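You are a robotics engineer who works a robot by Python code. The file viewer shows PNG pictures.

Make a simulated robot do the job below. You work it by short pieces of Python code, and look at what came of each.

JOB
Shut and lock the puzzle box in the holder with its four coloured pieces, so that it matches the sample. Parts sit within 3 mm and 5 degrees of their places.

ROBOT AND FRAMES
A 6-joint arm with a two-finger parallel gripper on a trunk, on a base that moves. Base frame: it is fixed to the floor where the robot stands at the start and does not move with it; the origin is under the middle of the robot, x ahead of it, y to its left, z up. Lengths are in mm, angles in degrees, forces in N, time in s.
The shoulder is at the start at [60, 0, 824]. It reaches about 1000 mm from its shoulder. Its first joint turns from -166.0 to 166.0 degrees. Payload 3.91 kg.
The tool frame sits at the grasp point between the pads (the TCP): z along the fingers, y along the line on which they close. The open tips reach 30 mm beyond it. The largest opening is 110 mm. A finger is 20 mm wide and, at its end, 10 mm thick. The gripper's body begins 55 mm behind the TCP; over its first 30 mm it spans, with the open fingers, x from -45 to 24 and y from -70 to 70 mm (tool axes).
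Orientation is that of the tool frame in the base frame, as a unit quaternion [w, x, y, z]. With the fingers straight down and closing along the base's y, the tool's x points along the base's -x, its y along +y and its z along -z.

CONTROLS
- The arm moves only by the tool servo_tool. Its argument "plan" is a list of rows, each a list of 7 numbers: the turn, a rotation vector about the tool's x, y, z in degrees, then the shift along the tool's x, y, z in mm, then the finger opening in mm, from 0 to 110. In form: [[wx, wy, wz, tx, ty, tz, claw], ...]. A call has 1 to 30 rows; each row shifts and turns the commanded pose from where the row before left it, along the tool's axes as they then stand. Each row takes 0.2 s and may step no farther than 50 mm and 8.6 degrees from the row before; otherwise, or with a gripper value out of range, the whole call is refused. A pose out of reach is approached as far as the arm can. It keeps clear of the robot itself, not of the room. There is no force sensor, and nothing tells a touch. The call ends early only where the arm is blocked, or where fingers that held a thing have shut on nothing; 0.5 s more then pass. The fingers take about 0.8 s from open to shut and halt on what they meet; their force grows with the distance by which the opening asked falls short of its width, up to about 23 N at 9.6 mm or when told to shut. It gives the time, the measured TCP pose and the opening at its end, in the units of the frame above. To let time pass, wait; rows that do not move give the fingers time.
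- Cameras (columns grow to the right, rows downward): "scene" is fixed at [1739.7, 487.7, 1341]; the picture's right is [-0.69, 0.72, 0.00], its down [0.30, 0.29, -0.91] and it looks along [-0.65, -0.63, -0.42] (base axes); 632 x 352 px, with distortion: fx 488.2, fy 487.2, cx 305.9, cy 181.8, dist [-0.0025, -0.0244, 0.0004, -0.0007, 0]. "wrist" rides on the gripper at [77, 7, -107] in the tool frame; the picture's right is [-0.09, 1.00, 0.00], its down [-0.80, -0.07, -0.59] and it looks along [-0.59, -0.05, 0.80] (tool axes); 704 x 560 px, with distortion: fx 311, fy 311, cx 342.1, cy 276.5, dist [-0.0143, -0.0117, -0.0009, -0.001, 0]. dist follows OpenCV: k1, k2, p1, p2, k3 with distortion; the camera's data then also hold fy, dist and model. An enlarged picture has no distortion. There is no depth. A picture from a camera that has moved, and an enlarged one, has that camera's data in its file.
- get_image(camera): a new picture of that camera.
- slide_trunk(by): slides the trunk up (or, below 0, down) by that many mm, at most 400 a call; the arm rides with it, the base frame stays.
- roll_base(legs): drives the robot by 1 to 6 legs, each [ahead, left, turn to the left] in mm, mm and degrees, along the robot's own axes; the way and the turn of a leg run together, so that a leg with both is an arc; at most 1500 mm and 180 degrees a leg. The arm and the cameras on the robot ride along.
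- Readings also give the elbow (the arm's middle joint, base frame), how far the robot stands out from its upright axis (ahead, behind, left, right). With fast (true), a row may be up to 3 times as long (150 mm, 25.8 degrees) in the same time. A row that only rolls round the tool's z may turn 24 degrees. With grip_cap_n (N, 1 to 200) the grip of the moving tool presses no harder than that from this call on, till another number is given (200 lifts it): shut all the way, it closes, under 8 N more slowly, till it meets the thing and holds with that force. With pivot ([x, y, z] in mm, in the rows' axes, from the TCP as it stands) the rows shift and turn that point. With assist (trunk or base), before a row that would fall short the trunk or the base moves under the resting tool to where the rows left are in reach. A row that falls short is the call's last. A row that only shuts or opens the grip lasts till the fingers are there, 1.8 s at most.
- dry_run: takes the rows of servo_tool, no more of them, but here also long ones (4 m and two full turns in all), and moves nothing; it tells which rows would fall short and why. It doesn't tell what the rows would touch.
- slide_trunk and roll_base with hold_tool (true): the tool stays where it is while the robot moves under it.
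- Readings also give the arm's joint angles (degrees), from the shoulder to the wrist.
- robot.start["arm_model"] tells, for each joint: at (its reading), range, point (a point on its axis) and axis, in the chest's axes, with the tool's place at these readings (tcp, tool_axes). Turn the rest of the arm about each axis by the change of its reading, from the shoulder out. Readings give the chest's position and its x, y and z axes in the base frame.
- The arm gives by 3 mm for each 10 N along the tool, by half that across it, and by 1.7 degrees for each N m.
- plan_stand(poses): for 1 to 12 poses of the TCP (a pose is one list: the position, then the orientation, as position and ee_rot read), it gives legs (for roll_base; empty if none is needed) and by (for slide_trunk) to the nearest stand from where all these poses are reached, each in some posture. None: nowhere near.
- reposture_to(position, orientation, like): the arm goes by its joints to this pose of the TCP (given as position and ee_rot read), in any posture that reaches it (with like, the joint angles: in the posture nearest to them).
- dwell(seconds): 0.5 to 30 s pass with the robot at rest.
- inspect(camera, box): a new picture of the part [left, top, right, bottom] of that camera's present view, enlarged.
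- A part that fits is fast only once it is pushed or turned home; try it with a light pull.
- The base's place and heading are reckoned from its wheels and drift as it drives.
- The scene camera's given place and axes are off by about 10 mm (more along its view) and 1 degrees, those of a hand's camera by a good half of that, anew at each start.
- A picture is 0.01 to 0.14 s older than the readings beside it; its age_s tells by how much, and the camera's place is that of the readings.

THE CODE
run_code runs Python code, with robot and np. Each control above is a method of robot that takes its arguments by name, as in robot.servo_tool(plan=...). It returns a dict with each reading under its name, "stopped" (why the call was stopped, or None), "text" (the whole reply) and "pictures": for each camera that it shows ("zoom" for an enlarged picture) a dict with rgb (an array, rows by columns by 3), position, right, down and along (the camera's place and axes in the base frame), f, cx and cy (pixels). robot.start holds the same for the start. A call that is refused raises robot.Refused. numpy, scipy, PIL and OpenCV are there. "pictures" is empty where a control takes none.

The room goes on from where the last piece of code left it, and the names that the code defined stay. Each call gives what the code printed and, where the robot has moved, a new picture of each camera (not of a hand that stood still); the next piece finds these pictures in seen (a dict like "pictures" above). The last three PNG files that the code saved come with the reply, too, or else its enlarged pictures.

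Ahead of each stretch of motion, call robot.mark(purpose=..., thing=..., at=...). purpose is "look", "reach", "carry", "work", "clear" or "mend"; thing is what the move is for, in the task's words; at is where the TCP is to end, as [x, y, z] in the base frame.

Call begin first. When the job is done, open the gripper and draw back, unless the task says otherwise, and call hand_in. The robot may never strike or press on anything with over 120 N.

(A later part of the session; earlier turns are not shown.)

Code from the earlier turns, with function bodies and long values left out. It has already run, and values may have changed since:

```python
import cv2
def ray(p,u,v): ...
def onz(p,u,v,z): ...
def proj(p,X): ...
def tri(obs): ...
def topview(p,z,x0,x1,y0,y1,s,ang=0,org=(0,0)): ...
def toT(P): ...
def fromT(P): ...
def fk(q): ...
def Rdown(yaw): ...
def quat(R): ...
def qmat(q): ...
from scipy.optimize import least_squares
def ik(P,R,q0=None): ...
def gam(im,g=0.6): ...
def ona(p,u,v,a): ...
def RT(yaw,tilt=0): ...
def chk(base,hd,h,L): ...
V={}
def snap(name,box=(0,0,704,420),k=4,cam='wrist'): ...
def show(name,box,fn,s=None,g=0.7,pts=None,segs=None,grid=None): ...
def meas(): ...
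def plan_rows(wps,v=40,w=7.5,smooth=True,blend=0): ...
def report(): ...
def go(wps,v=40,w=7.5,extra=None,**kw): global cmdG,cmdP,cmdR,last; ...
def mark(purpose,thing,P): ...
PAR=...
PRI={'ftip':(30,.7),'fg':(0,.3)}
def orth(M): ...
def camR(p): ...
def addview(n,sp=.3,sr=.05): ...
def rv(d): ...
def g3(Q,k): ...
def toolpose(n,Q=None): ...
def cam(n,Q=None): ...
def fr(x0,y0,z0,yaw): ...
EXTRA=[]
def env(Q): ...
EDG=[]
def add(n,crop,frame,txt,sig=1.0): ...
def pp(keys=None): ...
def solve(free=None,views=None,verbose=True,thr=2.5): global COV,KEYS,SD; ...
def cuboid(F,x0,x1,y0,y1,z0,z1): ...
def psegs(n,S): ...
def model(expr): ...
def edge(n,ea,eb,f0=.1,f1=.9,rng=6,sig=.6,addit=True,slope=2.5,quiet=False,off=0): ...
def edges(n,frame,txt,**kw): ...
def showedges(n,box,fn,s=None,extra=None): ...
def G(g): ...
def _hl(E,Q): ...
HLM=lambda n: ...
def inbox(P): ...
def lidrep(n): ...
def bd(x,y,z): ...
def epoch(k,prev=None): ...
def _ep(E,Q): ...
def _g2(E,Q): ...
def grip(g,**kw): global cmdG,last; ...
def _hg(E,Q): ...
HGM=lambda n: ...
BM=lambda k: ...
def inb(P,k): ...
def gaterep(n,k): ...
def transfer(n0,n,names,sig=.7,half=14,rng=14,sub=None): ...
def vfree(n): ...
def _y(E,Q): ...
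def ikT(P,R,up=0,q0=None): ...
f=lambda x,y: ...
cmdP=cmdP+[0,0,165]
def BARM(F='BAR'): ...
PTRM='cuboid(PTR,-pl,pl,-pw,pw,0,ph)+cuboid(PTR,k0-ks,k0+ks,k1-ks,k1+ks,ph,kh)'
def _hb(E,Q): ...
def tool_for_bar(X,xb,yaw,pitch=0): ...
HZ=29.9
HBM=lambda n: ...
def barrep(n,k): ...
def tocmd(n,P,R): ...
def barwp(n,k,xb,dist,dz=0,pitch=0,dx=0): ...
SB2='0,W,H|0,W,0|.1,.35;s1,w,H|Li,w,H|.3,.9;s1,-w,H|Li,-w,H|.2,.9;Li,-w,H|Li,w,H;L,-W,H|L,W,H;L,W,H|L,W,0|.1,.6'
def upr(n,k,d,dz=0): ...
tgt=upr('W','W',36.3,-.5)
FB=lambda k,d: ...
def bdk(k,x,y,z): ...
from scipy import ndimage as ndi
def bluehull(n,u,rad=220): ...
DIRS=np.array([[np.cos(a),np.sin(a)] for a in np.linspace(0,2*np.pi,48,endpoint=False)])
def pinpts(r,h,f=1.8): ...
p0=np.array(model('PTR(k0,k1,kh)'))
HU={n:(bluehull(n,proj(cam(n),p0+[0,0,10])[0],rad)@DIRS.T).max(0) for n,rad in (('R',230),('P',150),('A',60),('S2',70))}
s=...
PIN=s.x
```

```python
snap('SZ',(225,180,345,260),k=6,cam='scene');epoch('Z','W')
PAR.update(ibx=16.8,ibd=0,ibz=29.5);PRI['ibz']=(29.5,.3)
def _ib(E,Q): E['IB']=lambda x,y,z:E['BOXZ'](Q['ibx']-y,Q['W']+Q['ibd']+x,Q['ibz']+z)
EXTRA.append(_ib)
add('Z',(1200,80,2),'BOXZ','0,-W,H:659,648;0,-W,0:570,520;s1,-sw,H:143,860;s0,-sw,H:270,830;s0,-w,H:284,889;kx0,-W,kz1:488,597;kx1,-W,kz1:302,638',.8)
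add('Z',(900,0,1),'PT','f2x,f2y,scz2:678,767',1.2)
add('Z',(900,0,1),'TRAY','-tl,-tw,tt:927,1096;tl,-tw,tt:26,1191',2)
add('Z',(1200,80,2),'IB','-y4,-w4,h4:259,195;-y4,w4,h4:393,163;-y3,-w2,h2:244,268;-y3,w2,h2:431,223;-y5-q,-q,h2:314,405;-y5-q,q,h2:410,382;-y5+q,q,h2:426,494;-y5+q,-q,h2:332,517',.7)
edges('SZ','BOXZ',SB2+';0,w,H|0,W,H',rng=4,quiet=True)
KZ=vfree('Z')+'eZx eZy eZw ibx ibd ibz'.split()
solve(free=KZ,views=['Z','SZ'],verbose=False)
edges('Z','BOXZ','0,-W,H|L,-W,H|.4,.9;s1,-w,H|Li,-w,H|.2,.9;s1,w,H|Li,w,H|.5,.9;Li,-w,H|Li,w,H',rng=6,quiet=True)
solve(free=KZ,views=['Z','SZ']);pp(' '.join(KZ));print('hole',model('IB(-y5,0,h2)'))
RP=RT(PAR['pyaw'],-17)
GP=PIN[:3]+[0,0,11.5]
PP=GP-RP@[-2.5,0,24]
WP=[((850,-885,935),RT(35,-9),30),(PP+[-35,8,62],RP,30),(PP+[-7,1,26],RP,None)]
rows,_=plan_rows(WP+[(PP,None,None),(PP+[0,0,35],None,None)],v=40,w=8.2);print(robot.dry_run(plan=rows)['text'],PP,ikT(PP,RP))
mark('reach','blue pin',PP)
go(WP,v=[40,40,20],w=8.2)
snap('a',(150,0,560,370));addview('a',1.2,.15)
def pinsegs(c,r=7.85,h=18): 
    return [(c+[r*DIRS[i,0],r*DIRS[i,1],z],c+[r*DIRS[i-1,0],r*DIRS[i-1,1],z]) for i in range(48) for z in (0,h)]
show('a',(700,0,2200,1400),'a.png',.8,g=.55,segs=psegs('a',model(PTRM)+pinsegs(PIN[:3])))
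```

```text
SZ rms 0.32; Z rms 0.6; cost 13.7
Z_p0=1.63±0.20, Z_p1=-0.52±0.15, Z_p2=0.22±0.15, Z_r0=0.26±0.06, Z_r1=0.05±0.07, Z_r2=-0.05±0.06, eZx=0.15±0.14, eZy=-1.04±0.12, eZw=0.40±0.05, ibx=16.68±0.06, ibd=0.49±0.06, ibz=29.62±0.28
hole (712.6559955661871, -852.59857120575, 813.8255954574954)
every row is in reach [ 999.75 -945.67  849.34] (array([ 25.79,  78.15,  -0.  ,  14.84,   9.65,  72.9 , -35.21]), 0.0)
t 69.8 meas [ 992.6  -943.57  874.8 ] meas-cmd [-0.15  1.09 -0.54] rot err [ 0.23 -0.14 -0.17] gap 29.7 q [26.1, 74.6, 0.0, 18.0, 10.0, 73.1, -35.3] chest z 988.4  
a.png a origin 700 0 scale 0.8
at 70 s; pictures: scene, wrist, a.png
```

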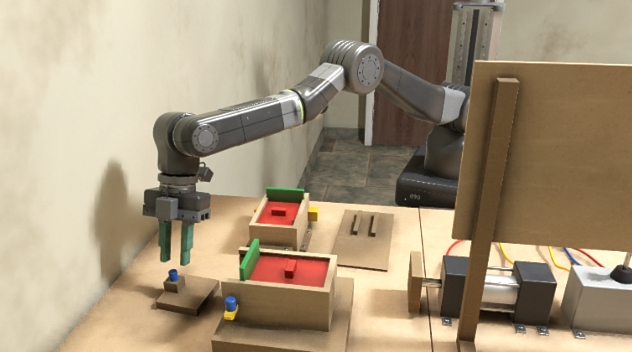

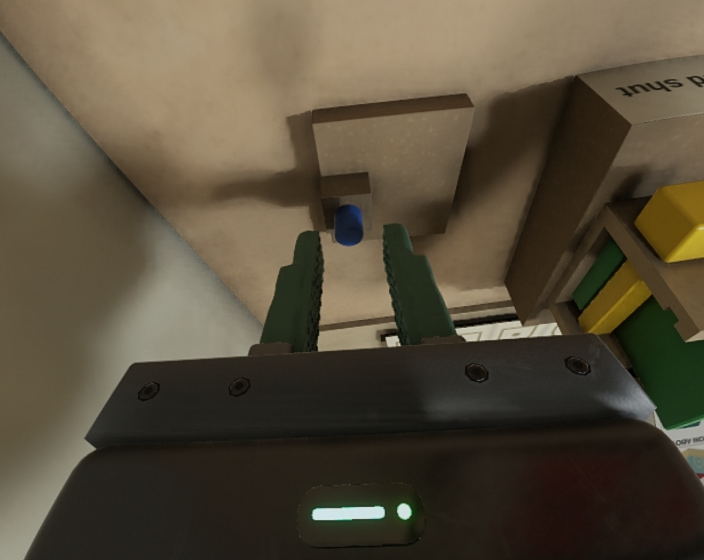

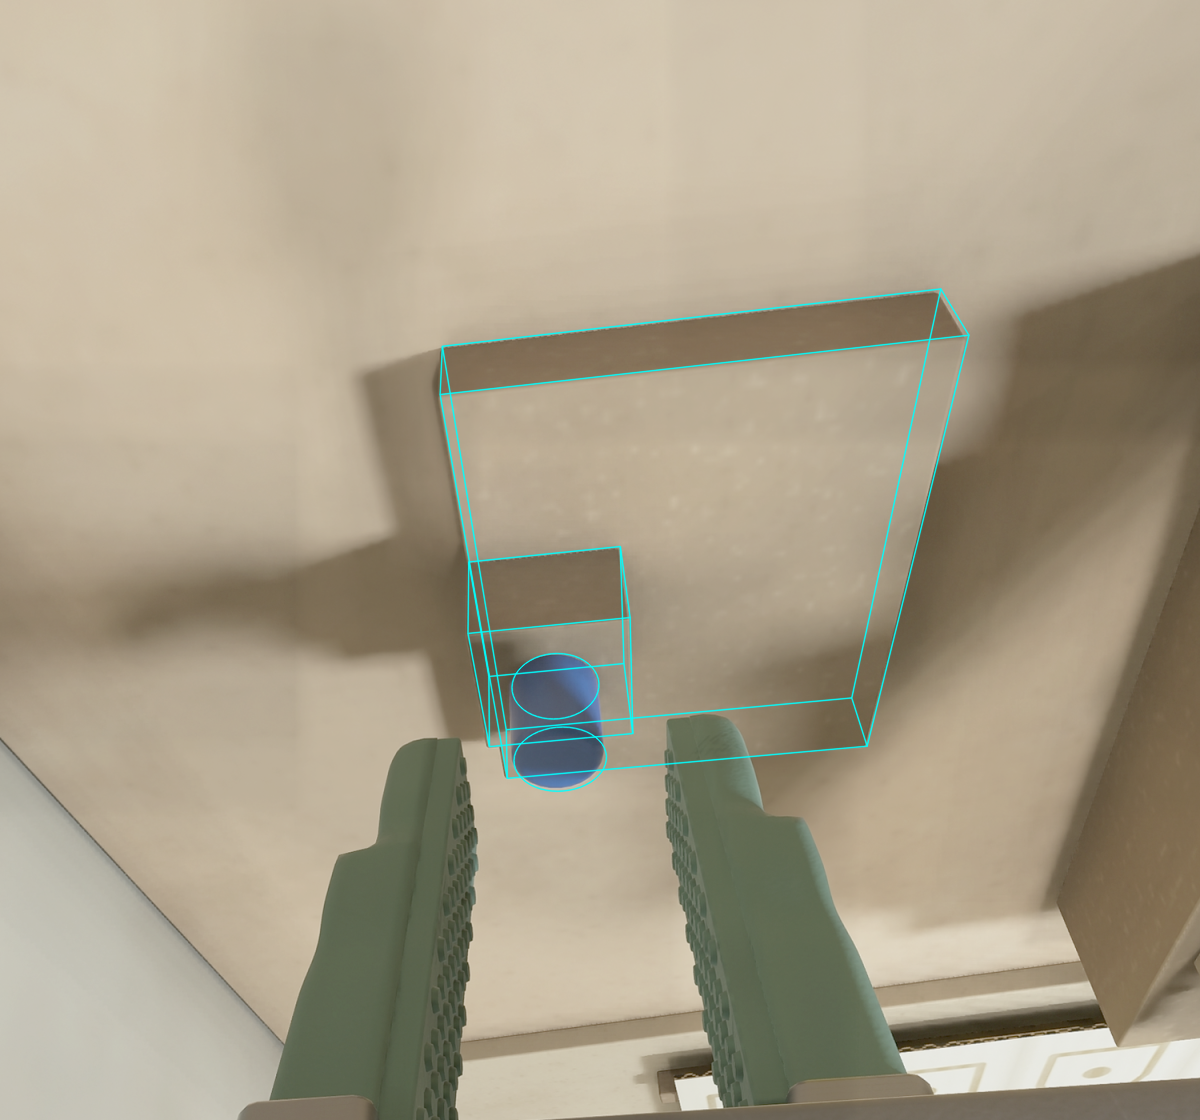

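```python
PED='-pl,-pw,ph|-pl,pw,ph;-pl,pw,ph|pl,pw,ph|.05,.6;-pl,-pw,ph|pl,-pw,ph|.03,.3;k0-ks,k1-ks,kh|k0-ks,k1+ks,kh;k0-ks,k1+ks,kh|k0-ks,k1+ks,ph'
edges('a','PTR',PED+';pl,-pw,ph|pl,pw,ph|.75,.95',rng=6,sig=1)
solve(free=vfree('a'),views=['a']);print(toolpose('a')[0]-cmdP)
go([(*tocmd('a',PP,RP),None)],v=11)
grip(0,grip_cap_n=200)
snap('b',(150,0,560,370));addview('b',1.2,.15)
snap('Sb',(130,250,235,308),k=6,cam='scene')
edges('b','PTR',PED,rng=9,sig=1)
solve(free=vfree('b'),views=['b']);print(toolpose('b')[0]-cmdP)
Pb,Rb_=toolpose('b');print('pin base in tool',Rb_.T@(PIN[:3]-Pb))
show('b',(1000,500,1900,1300),'a.png',1.4,g=.55,segs=psegs('b',model(PTRM)+pinsegs(PIN[:3])))
show('Sb',(900,1520,1200,1800),'b.png',3)
```

```text
a PTR(-pl,-pw,ph)-PTR(-pl,pw,ph) len 532 strength 20.1 off 0.25,1.25
a PTR(-pl,pw,ph)-PTR(pl,pw,ph) len 326 strength 32.4 off 2.25,2.25
a PTR(-pl,-pw,ph)-PTR(pl,-pw,ph) len 166 strength 27.1 off 2.00,2.00
a PTR(k0-ks,k1-ks,kh)-PTR(k0-ks,k1+ks,kh) len 163 strength 21.8 off 0.75,1.75
a PTR(k0-ks,k1+ks,kh)-PTR(k0-ks,k1+ks,ph) len 72 strength 27.7 off -3.25,-2.75
a PTR(pl,-pw,ph)-PTR(pl,pw,ph) len 92 strength 9.1 off 0.25,0.75
a rms 0.43; cost 1.2
[-0.22  1.47 -0.58]
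t 71.1 meas [ 998.6 -947.9  849.7] meas-cmd [-1.36 -0.77 -0.22] rot err [ 0.43 -0.32 -0.3 ] gap 29.7 q [26.0, 77.7, 0.0, 15.7, 10.0, 72.4, -35.4] chest z 988.4  
t 71.8 meas [ 998.45 -948.29  849.6 ] meas-cmd [-1.51 -1.15 -0.32] rot err [ 0.35  0.1  -0.34] gap 14.6 q [25.9, 78.0, 0.0, 15.0, 9.6, 73.1, -35.1] chest z 988.4  
b PTR(-pl,-pw,ph)-PTR(-pl,pw,ph) len 613 strength 17.9 off -0.50,0.50
b PTR(-pl,pw,ph)-PTR(pl,pw,ph) len 361 strength 0.7 off -6.75,-7.75
b PTR(-pl,-pw,ph)-PTR(pl,-pw,ph) len 180 strength 0.6 off 6.25,10.25
b PTR(k0-ks,k1-ks,kh)-PTR(k0-ks,k1+ks,kh) len 185 strength 15.1 off 1.75,2.75
b PTR(k0-ks,k1+ks,kh)-PTR(k0-ks,k1+ks,ph) len 86 strength 1.1 off 1.25,6.25
b rms 1.47; cost 5.6
   b PTR(k0-ks,k1+ks,kh)-PTR(k0-ks,k1+ks,ph) [-2.25  2.73]
[-1.04 -1.5  -1.24]
pin base in tool [ 0.1   3.08 34.49]
a.png b origin 1000 500 scale 1.4
b.png Sb origin 900 1520 scale 3
at 72 s; pictures: scene, wrist, a.png, b.png
```

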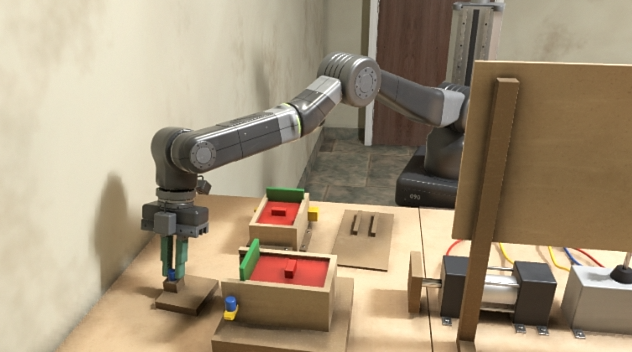

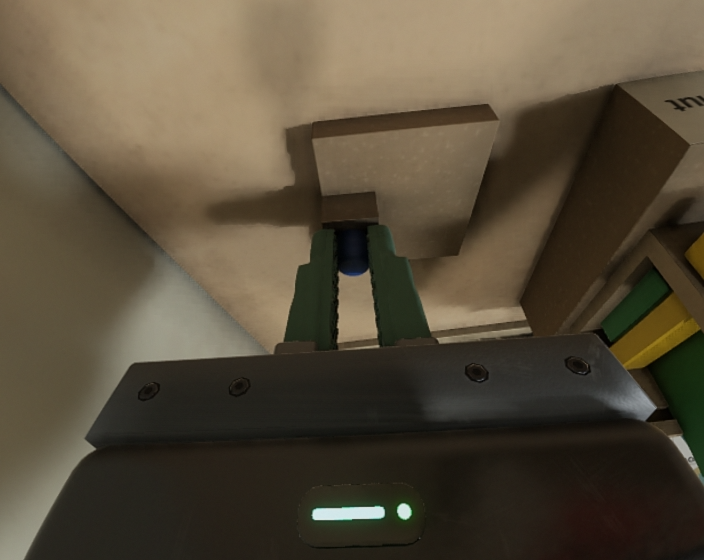

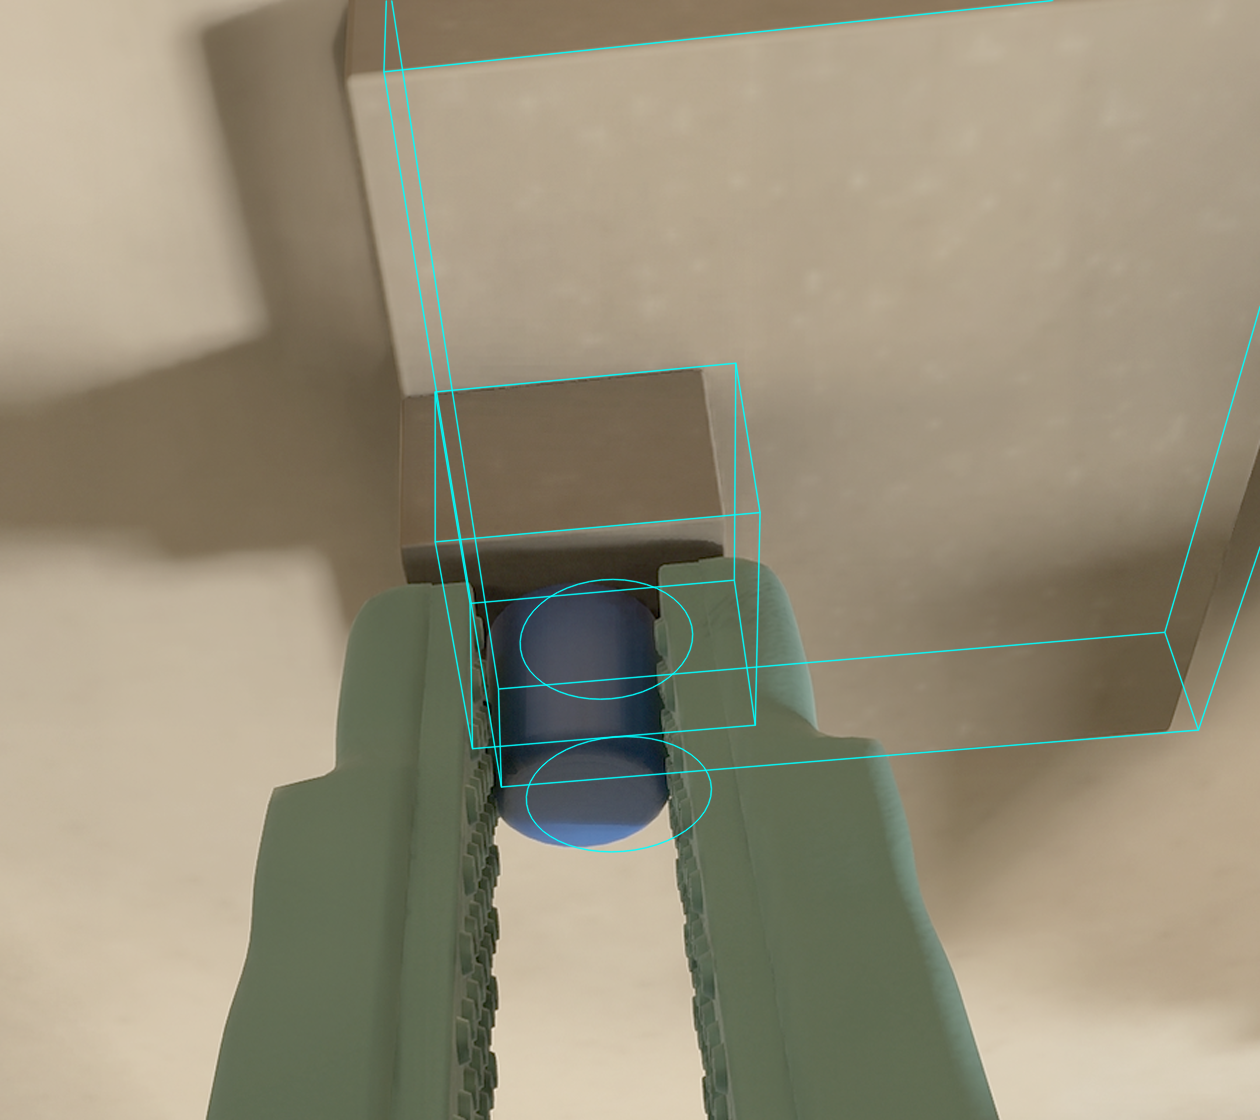

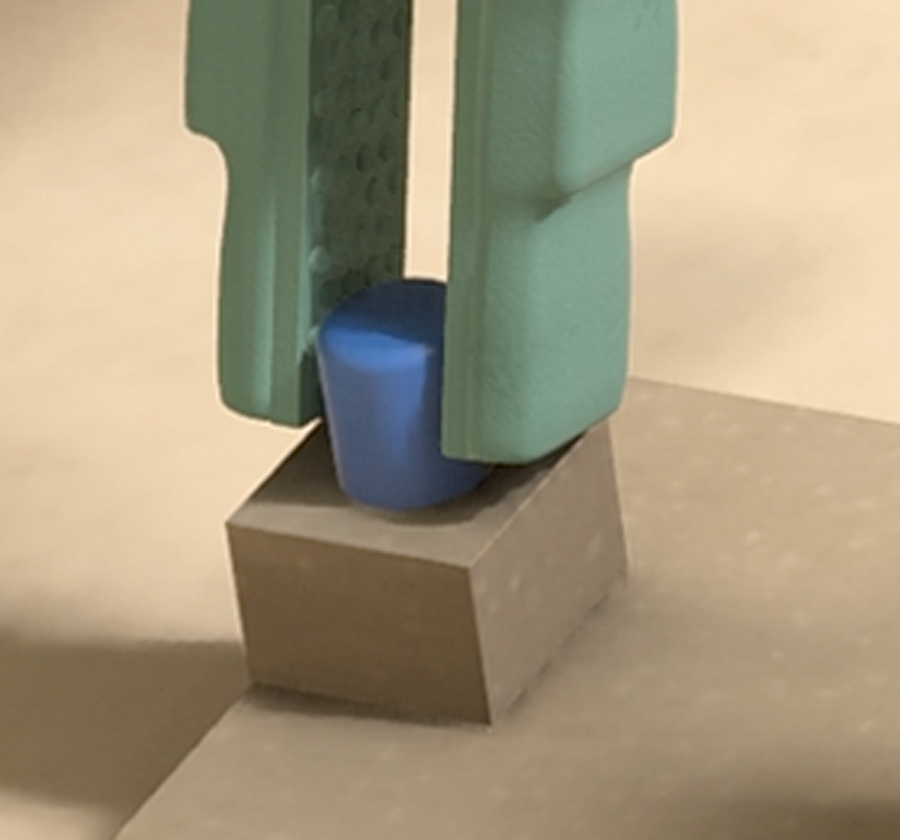

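```python
EDG[:]=[e for e in EDG if e[0]!='b']
add('b',(1000,500,1.4),'PTR','-pl,-pw,ph:347,76;k0-ks,k1-ks,kh:401,546;k0-ks,k1+ks,kh:723,517;k0-ks,k1+ks,ph:703,367;pl,pw,ph:1168,732',1.2)
solve(free=vfree('b'),views=['b']);edges('b','PTR',PED,rng=6,sig=1);solve(free=vfree('b'),views=['b']);print(toolpose('b')[0]-cmdP);pp(' '.join(vfree('b')))
Pb,Rb_=toolpose('b');print('pin base in tool',Rb_.T@(PIN[:3]-Pb))
snap('Sb',(140,240,245,335),k=6,cam='scene')
show('Sb',(910,1560,1460,1960),'b.png',3,segs=psegs('Sb',model(PTRM+'+cuboid(SAMP,0,L,-W,-w,0,H)')))
```

```text
b rms 0.58; cost 4.1
b PTR(-pl,-pw,ph)-PTR(-pl,pw,ph) len 613 strength 18.1 off -2.00,-2.50
b PTR(-pl,pw,ph)-PTR(pl,pw,ph) len 359 strength 29.7 off 1.50,1.00
b PTR(-pl,-pw,ph)-PTR(pl,-pw,ph) len 181 strength 23.3 off 0.50,0.50
b PTR(k0-ks,k1-ks,kh)-PTR(k0-ks,k1+ks,kh) len 185 strength 13.5 off -0.75,-0.25
b PTR(k0-ks,k1+ks,kh)-PTR(k0-ks,k1+ks,ph) len 86 strength 26.0 off -1.50,-1.00
b rms 0.77; cost 7.5
[-0.82  1.43 -0.99]
b_p0=0.69±0.15, b_p1=2.58±0.11, b_p2=-0.67±0.17, b_r0=0.07±0.11, b_r1=0.04±0.11, b_r2=0.10±0.08
pin base in tool [-0.06  0.04 34.78]
b.png Sb origin 910 1560 scale 3
at 72 s; pictures: b.png
```

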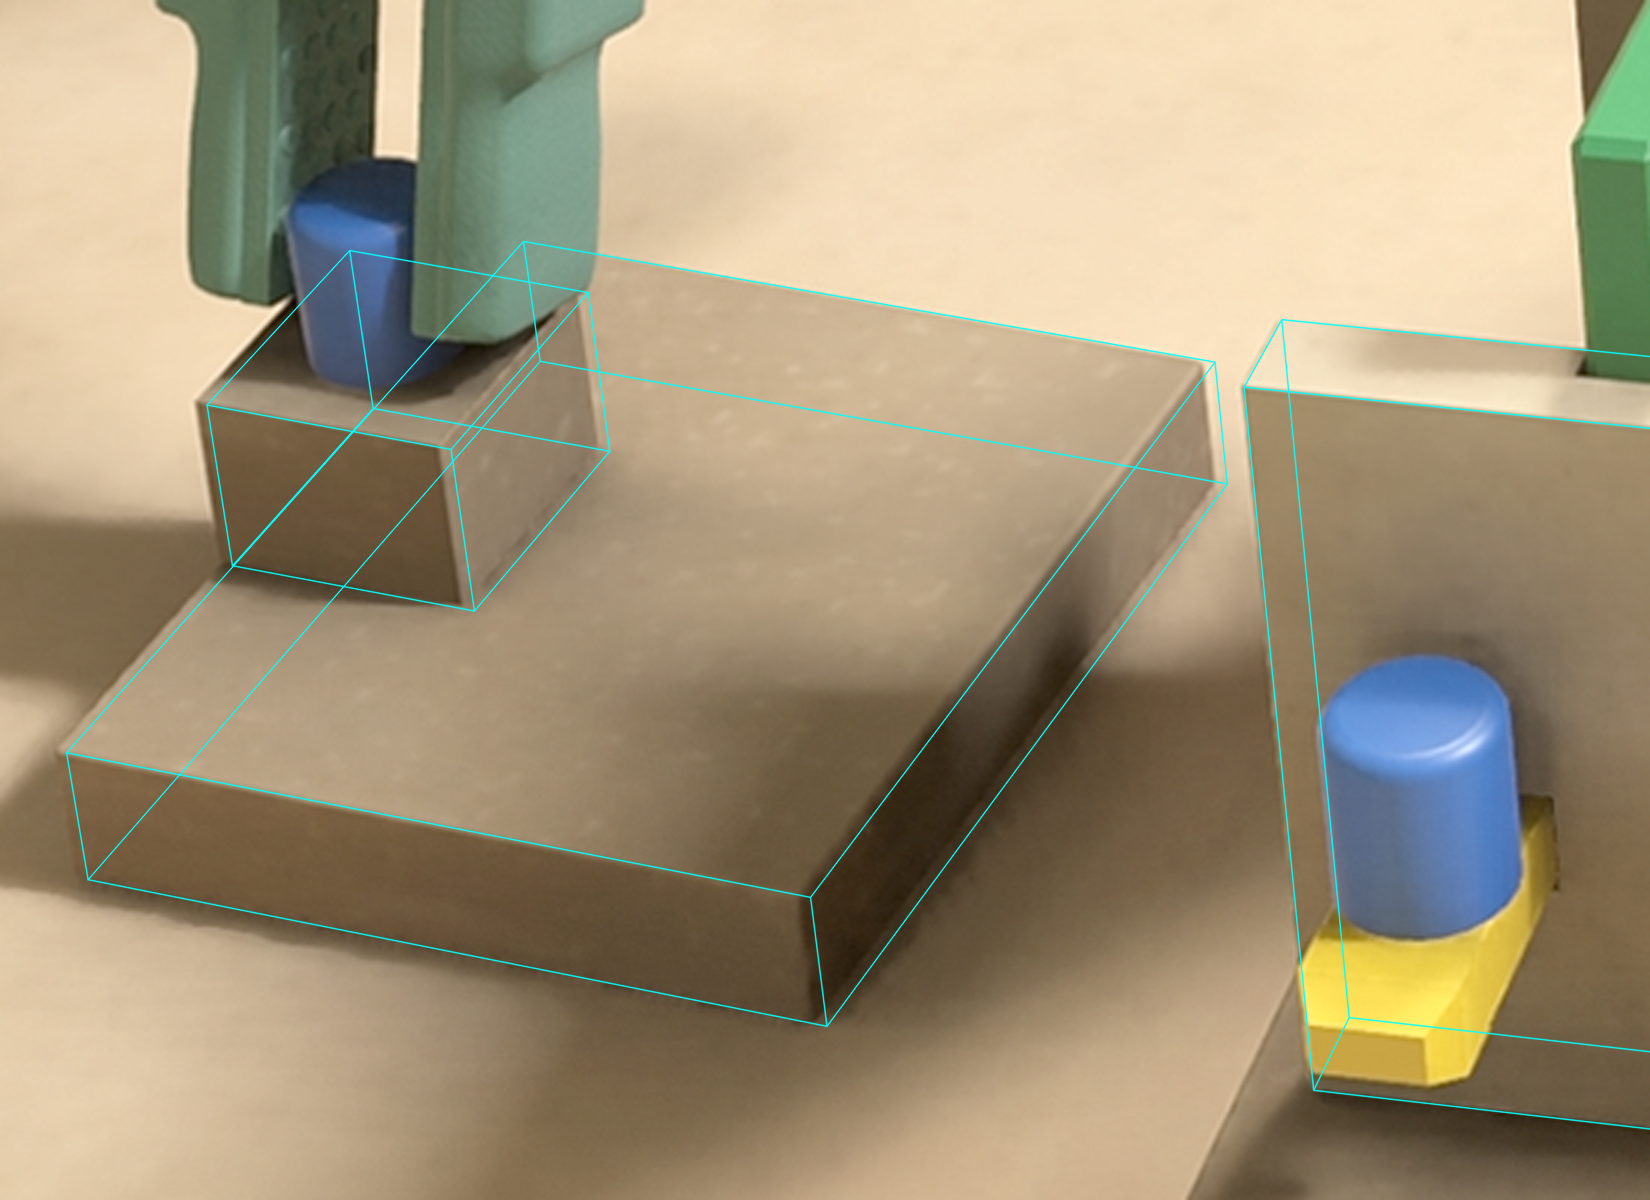

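```python
PINO=Rb_.T@(PIN[:3]-Pb);RPN=Rb_.T@rv([0,0,PAR['pyaw']])
hole=np.array(model('IB(-y5,0,h2)'))
def tool_for_pin(X):
    Rt=rv([0,0,PAR['byaw']+PAR['eZw']+90])@RPN.T
    return np.array(X)-Rt@PINO,Rt
mark('carry','blue pin',tool_for_pin(hole)[0])
go([(cmdP+[0,0,20],None,None),(cmdP+[0,0,40],None,None)],v=[7,12])
snap('c',(220,60,520,370));addview('c',1.2,.15)
snap('Sc',(130,230,235,320),k=6,cam='scene')
show('c',(1150,700,1700,1200),'a.png',2.4,g=.5)
show('Sc',(900,1400,1250,1800),'b.png',3)
```

```text
t 73.4 meas [ 997.54 -947.15  889.5 ] meas-cmd [-2.43 -0.02 -0.42] rot err [ 0.35  0.1  -0.34] gap 14.6 q [26.0, 76.0, 0.0, 12.8, 9.4, 77.3, -34.4] chest z 988.4  
a.png c origin 1150 700 scale 2.4
b.png Sc origin 900 1400 scale 3
at 73 s; pictures: scene, wrist, a.png, b.png
```

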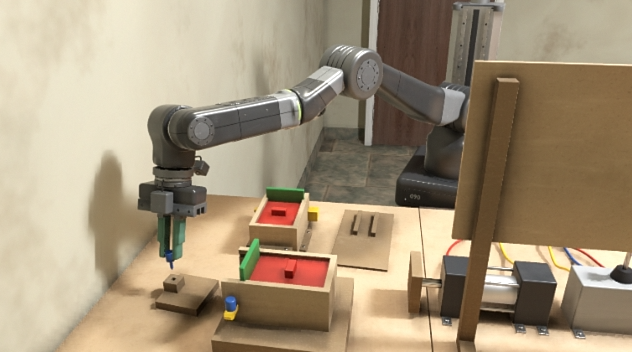

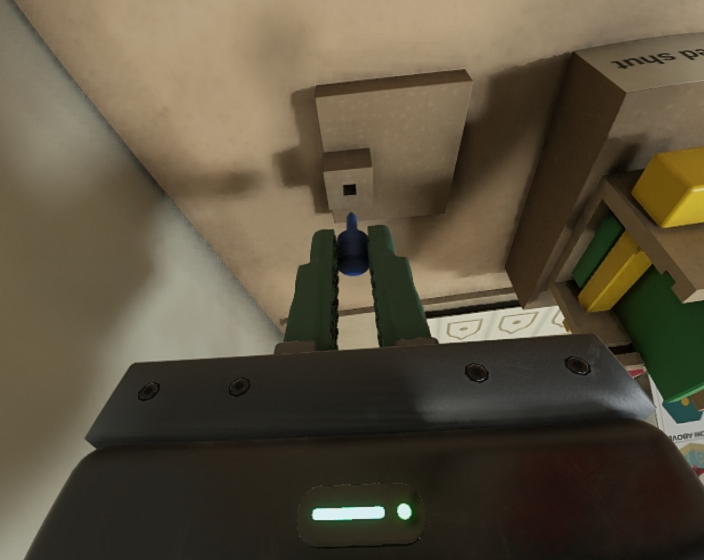

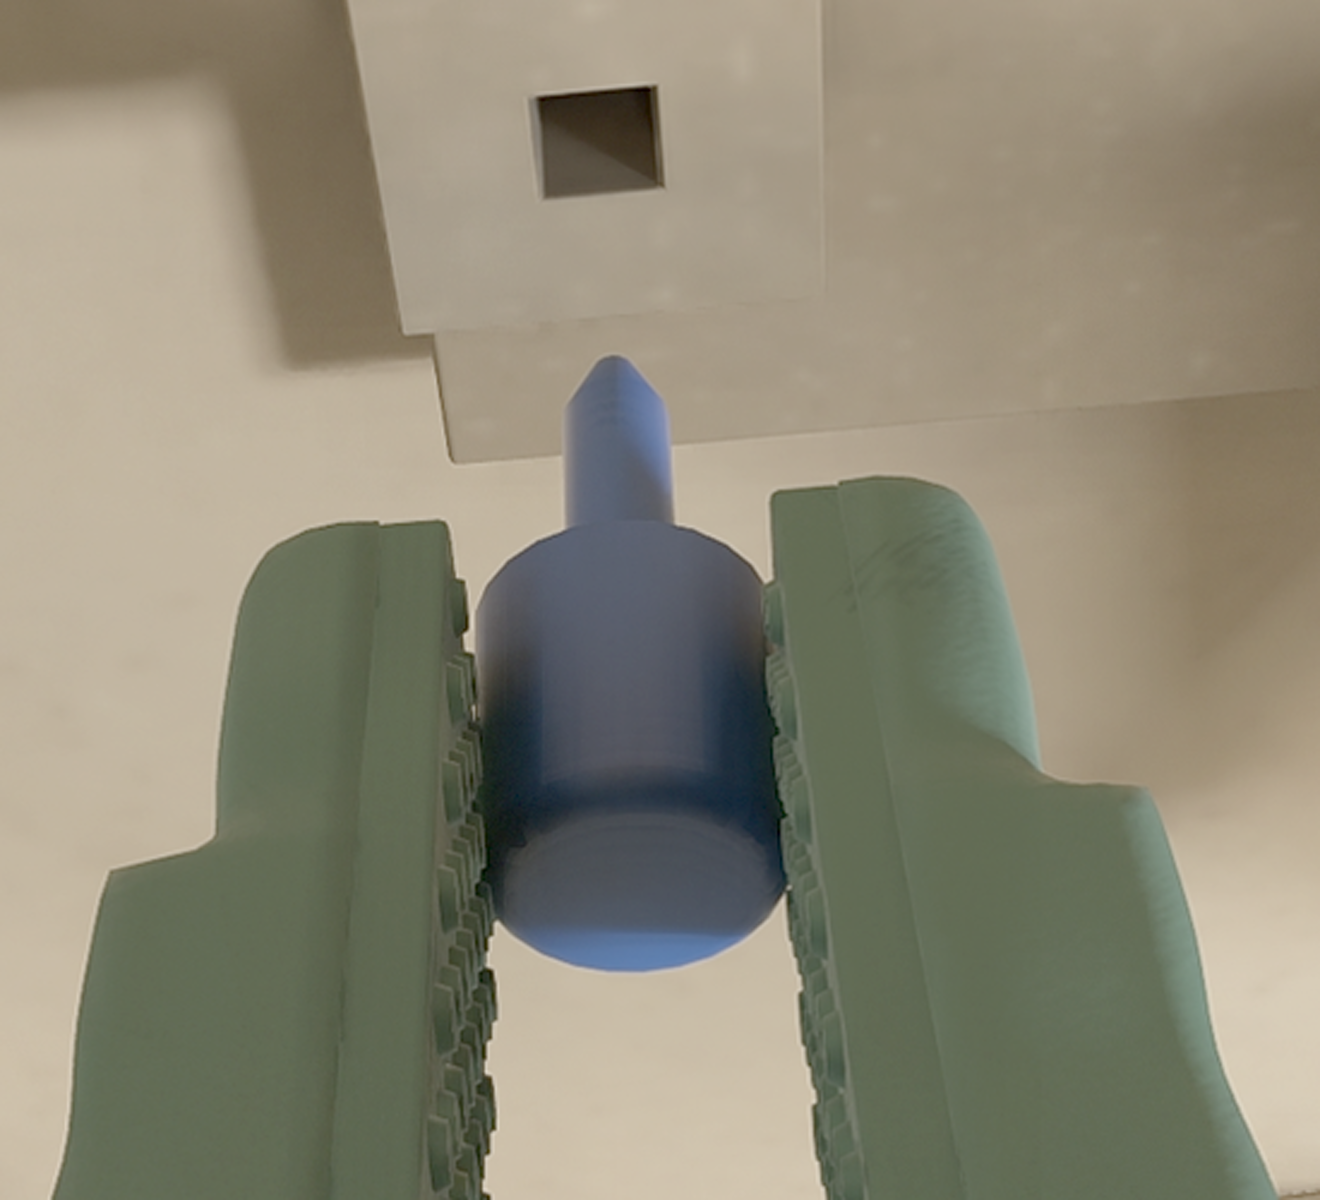

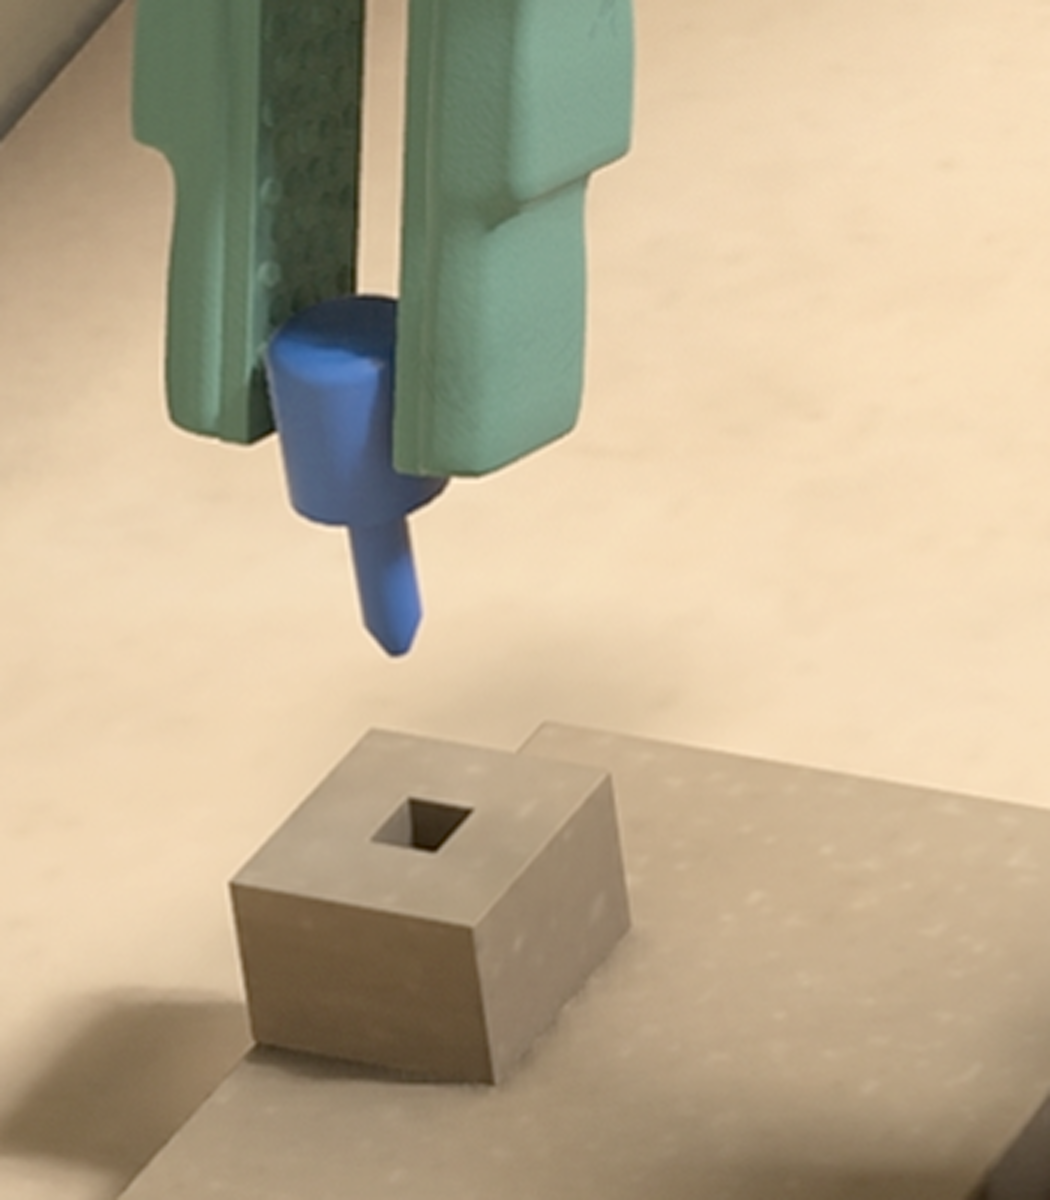

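```python
def fullpin(Ls,r=7.85,h=17.9):
    return np.r_[pinpts(r,h,1.6),[[a*d[0],a*d[1],z] for a,z in ((3,-Ls+4),(1,-Ls)) for d in DIRS]]
Pc,Rc=toolpose('c')
hu={n:(bluehull(n,proj(cam(n),Pc+Rc@PINO)[0],rad)@DIRS.T).max(0) for n,rad in (('c',170),('Sc',90))}
def f(x):
    Q=(fullpin(x[5])@(rv([x[3],x[4],0])@RPN).T+x[:3])@Rc.T+Pc
    return np.r_[(proj(cam('c'),Q)@DIRS.T).max(0)-hu['c'],(proj(cam('Sc'),Q+x[6:9])@DIRS.T).max(0)-hu['Sc'],(x[:3]-PINO)/.15,x[3:5]/.3,x[6:9]/1]
s=least_squares(f,np.r_[PINO,0,0,19,0,0,0],loss='soft_l1');print(s.x,np.std(s.fun))
PINO=s.x[:3];RPN=rv([s.x[3],s.x[4],0])@RPN;LS=s.x[5]
Pt,Rt=tool_for_pin(hole+[0,0,LS+9])
WP=[((950,-935,905),RT(5,-17),None),((770,-895,910),RT(70,-17),None),(Pt+[1.5,-14,22],Rt,None),(Pt+[1.3,-1.5,0],Rt,None)]
rows,_=plan_rows(WP+[(Pt-[0,0,30],None,None)],v=40,w=8.2);print(robot.dry_run(plan=rows)['text'],Pt,ikT(Pt,Rt,q0=[30,50,0,60,10,70,-140]))
Ph,_=tool_for_pin(hole)
print('finger corner at home',[inb(Ph+Rt@[-10,y,30],'Z') for y in (-18,18)],'camera',Ph+Rt@[105,0,-125])
go(WP,v=[35,40,30,12],w=8.2)
snap('d',(100,0,560,370));addview('d',1.2,.15)
snap('Sd',(205,150,330,260),k=6,cam='scene')
show('d',(700,200,2100,1480),'a.png',.8,g=.55,segs=psegs('d',model(BARM('IB')+'+cuboid(BOXZ,0,L,-W,-W,0,H)')))
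show('d',(1150,600,1700,1150),'b.png',2.3,g=.55)
```

```text
[-0.39  0.23 35.22 -1.43  0.91 19.5   0.09 -0.57 -0.2 ] 2.8343351314109837
every row is in reach [ 712.01 -863.57  875.78] (array([  39.53,   53.79,   -0.  ,   61.55,   11.32,   78.49, -147.79]), 0.0)
finger corner at home [array([ 34.8 , -53.85,  42.29]), array([ -1.19, -53.54,  41.54])] camera [  708.   -1001.31   934.82]
t 76.9 meas [ 711.98 -864.89  876.6 ] meas-cmd [-1.33  0.19  0.82] rot err [ 0.21 -0.07 -0.07] gap 14.6 q [39.7, 53.9, 0.0, 61.4, 11.5, 78.7, -147.9] chest z 989.2  
a.png d origin 700 200 scale 0.8
b.png d origin 1150 600 scale 2.3
at 77 s; pictures: scene, wrist, a.png, b.png
```

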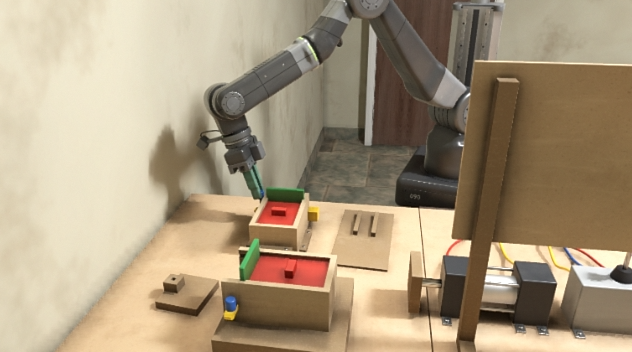

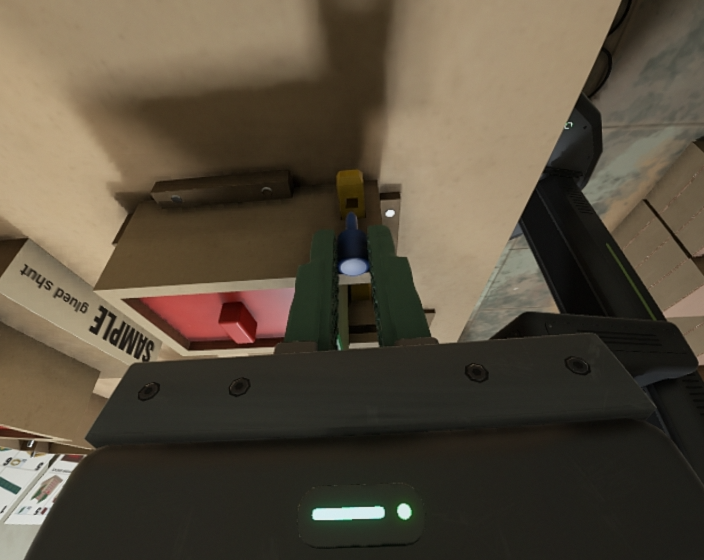

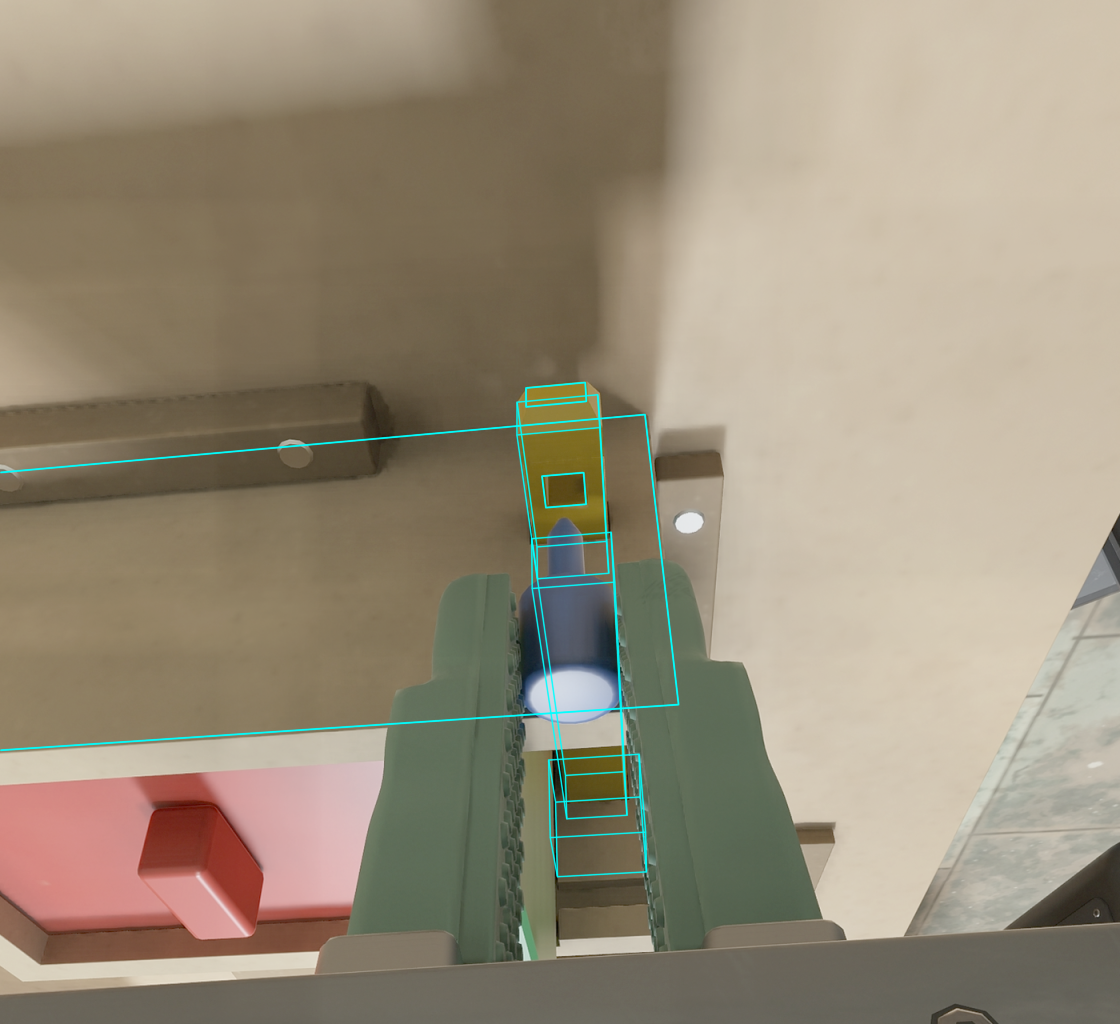

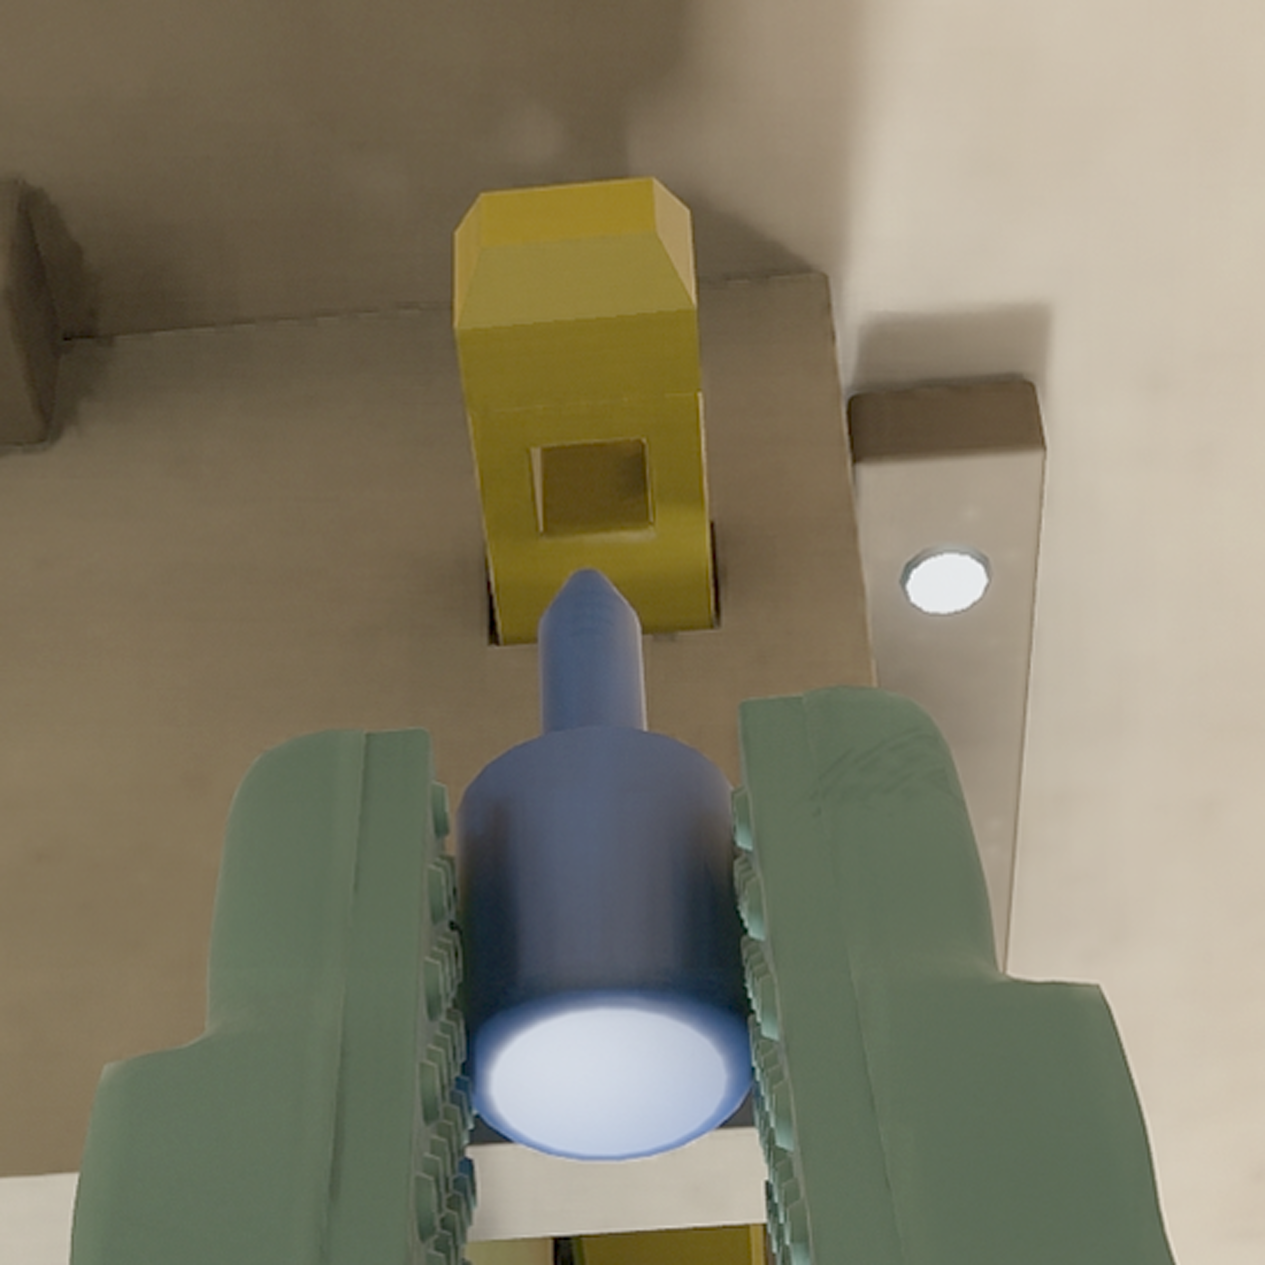

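```python
add('d',(1150,600,2.3),'IB','-y4,-w4,-h4:481,193;-y4,w4,-h4:654,177;-y4,-w4,h4:478,239;-y4,w4,h4:655,224;-y3,-w2,h2:454,331;-y3,w2,h2:697,308;-y3,-w2,-h2:455,232;-y3,w2,-h2:690,211;-y5-q,-q,h2:529,447;-y5-q,q,h2:648,437;-y5+q,q,h2:654,526;-y5+q,-q,h2:538,536',.8)
add('d',(1150,600,2.3),'BOXZ','0,-W,0:829,271;kx0,-W,kz1:720,627;kx1,-W,kz1:488,646',1)
add('d',(1150,600,2.3),'PT','f1x,f1y,scz2:946,583',1.2)
solve(free=vfree('d'),views=['d'],verbose=False)
edges('d','BOXZ','0,-W,H|L,-W,H|.4,.9;s1,-w,H|Li,-w,H|.2,.7;s1,w,H|Li,w,H|.5,.9;L,-W,0|L,-W,H',rng=5,quiet=True)
solve(free=vfree('d'),views=['d']);print(toolpose('d')[0]-cmdP)
PINO=Rb_.T@(PIN[:3]-Pb);RPN0=Rb_.T@rv([0,0,PAR['pyaw']])
cp=lambda x,y:np.array([1150+(x+.5)/2.4-.5,700+(y+.5)/2.4-.5]);sp=lambda x,y:np.array([900+(x+.5)/3-.5,1400+(y+.5)/3-.5])
def f(x):
    Rr=rv([x[3],x[4],0])@RPN0;Tq=lambda q:(np.atleast_2d(q)@Rr.T+x[:3])@Rc.T+Pc
    U=proj(cam('c'),Tq(fullpin(x[5])));Uh=proj(cam('c'),Tq(pinpts(7.85,17.9,1.6)));S=proj(cam('Sc'),Tq(fullpin(x[5]))+x[6:9]);Sh=proj(cam('Sc'),Tq(pinpts(7.85,17.9,1.6))+x[6:9])
    ax=proj(cam('c'),Tq([[0,0,-x[5]],[0,0,17]]));sx=proj(cam('Sc'),Tq([[0,0,-x[5]]])+x[6:9])
    return np.r_[U[:,1].min()-cp(0,355)[1],U[:,1].max()-cp(0,971)[1],Uh[:,1].min()-cp(0,520)[1],ax[0,0]-cp(613,0)[0],ax[1,0]-cp(637,0)[0],S[:,1].max()-sp(0,657)[1],S[:,1].min()-sp(0,295)[1],Sh[:,1].max()-sp(0,526)[1],Sh[:,0].min()-sp(267,0)[0],Sh[:,0].max()-sp(450,0)[0],sx[0,0]-sp(399,0)[0],(x[:3]-PINO)/.4,x[3]/.3,x[4]/1,x[6:9]/1.2]
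s=least_squares(f,np.r_[PINO,0,0,19,0,0,0]);print(s.x,s.fun)
PINO=s.x[:3];RPN=rv([s.x[3],s.x[4],0])@RPN0;LS=s.x[5]
def pinrep(n):
    P,R=toolpose(n);h=inb(model('IB(-y5,0,h2)'),'Z')
    print('tip',inb(P+R@(PINO+RPN@[0,0,-LS]),'Z')-h,'under head',inb(P+R@PINO,'Z')-h,'axis',np.degrees((R@RPN)[:2,2]))
pinrep('d')
```

```text
d rms 1.04; cost 26.1
   d IB(-y4,-w4,h4) [1.19 3.43]
   d IB(-y4,w4,h4) [0.43 2.85]
[-1.08  1.28 -0.65]
[-0.18  0.19 34.78 -0.54  0.11 20.15  0.23 -0.09 -0.3 ] [-0.04  0.   -0.04 -1.18  0.9  -0.07 -0.32  0.31  0.3   0.45 -0.73 -0.31  0.38  0.01 -1.8   0.11  0.19 -0.08 -0.25]
tip [0.68 0.04 8.12] under head [ 0.35 -0.36 28.26] axis [-0.96 -1.12]
at 77 s; pictures: none, as the robot has not moved
```

```python
WP=[(*tocmd('d',*tool_for_pin(hole+[0,0,LS+1.5])),None),(*tocmd('d',*tool_for_pin(hole+[0,0,0.1])),None)]
go(WP,v=[3,4.5])
snap('e',(200,100,520,370));addview('e',1.2,.15)
show('e',(700,400,2100,1480),'a.png',.8,g=.55,segs=psegs('e',model(BARM('IB')+'+cuboid(BOXZ,0,L,-W,-W,0,H)')))
show('e',(1150,700,1700,1250),'b.png',2.3,g=.5)
```

```text
t 79.0 meas [ 712.85 -863.3   847.1 ] meas-cmd [-0.76  0.77 -0.74] rot err [ 0.22  0.04 -0.15] gap 14.6 q [39.0, 55.8, 0.0, 62.8, 10.3, 74.8, -147.7] chest z 989.2  
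a.png e origin 700 400 scale 0.8
b.png e origin 1150 700 scale 2.3
at 79 s; pictures: scene, wrist, a.png, b.png
```

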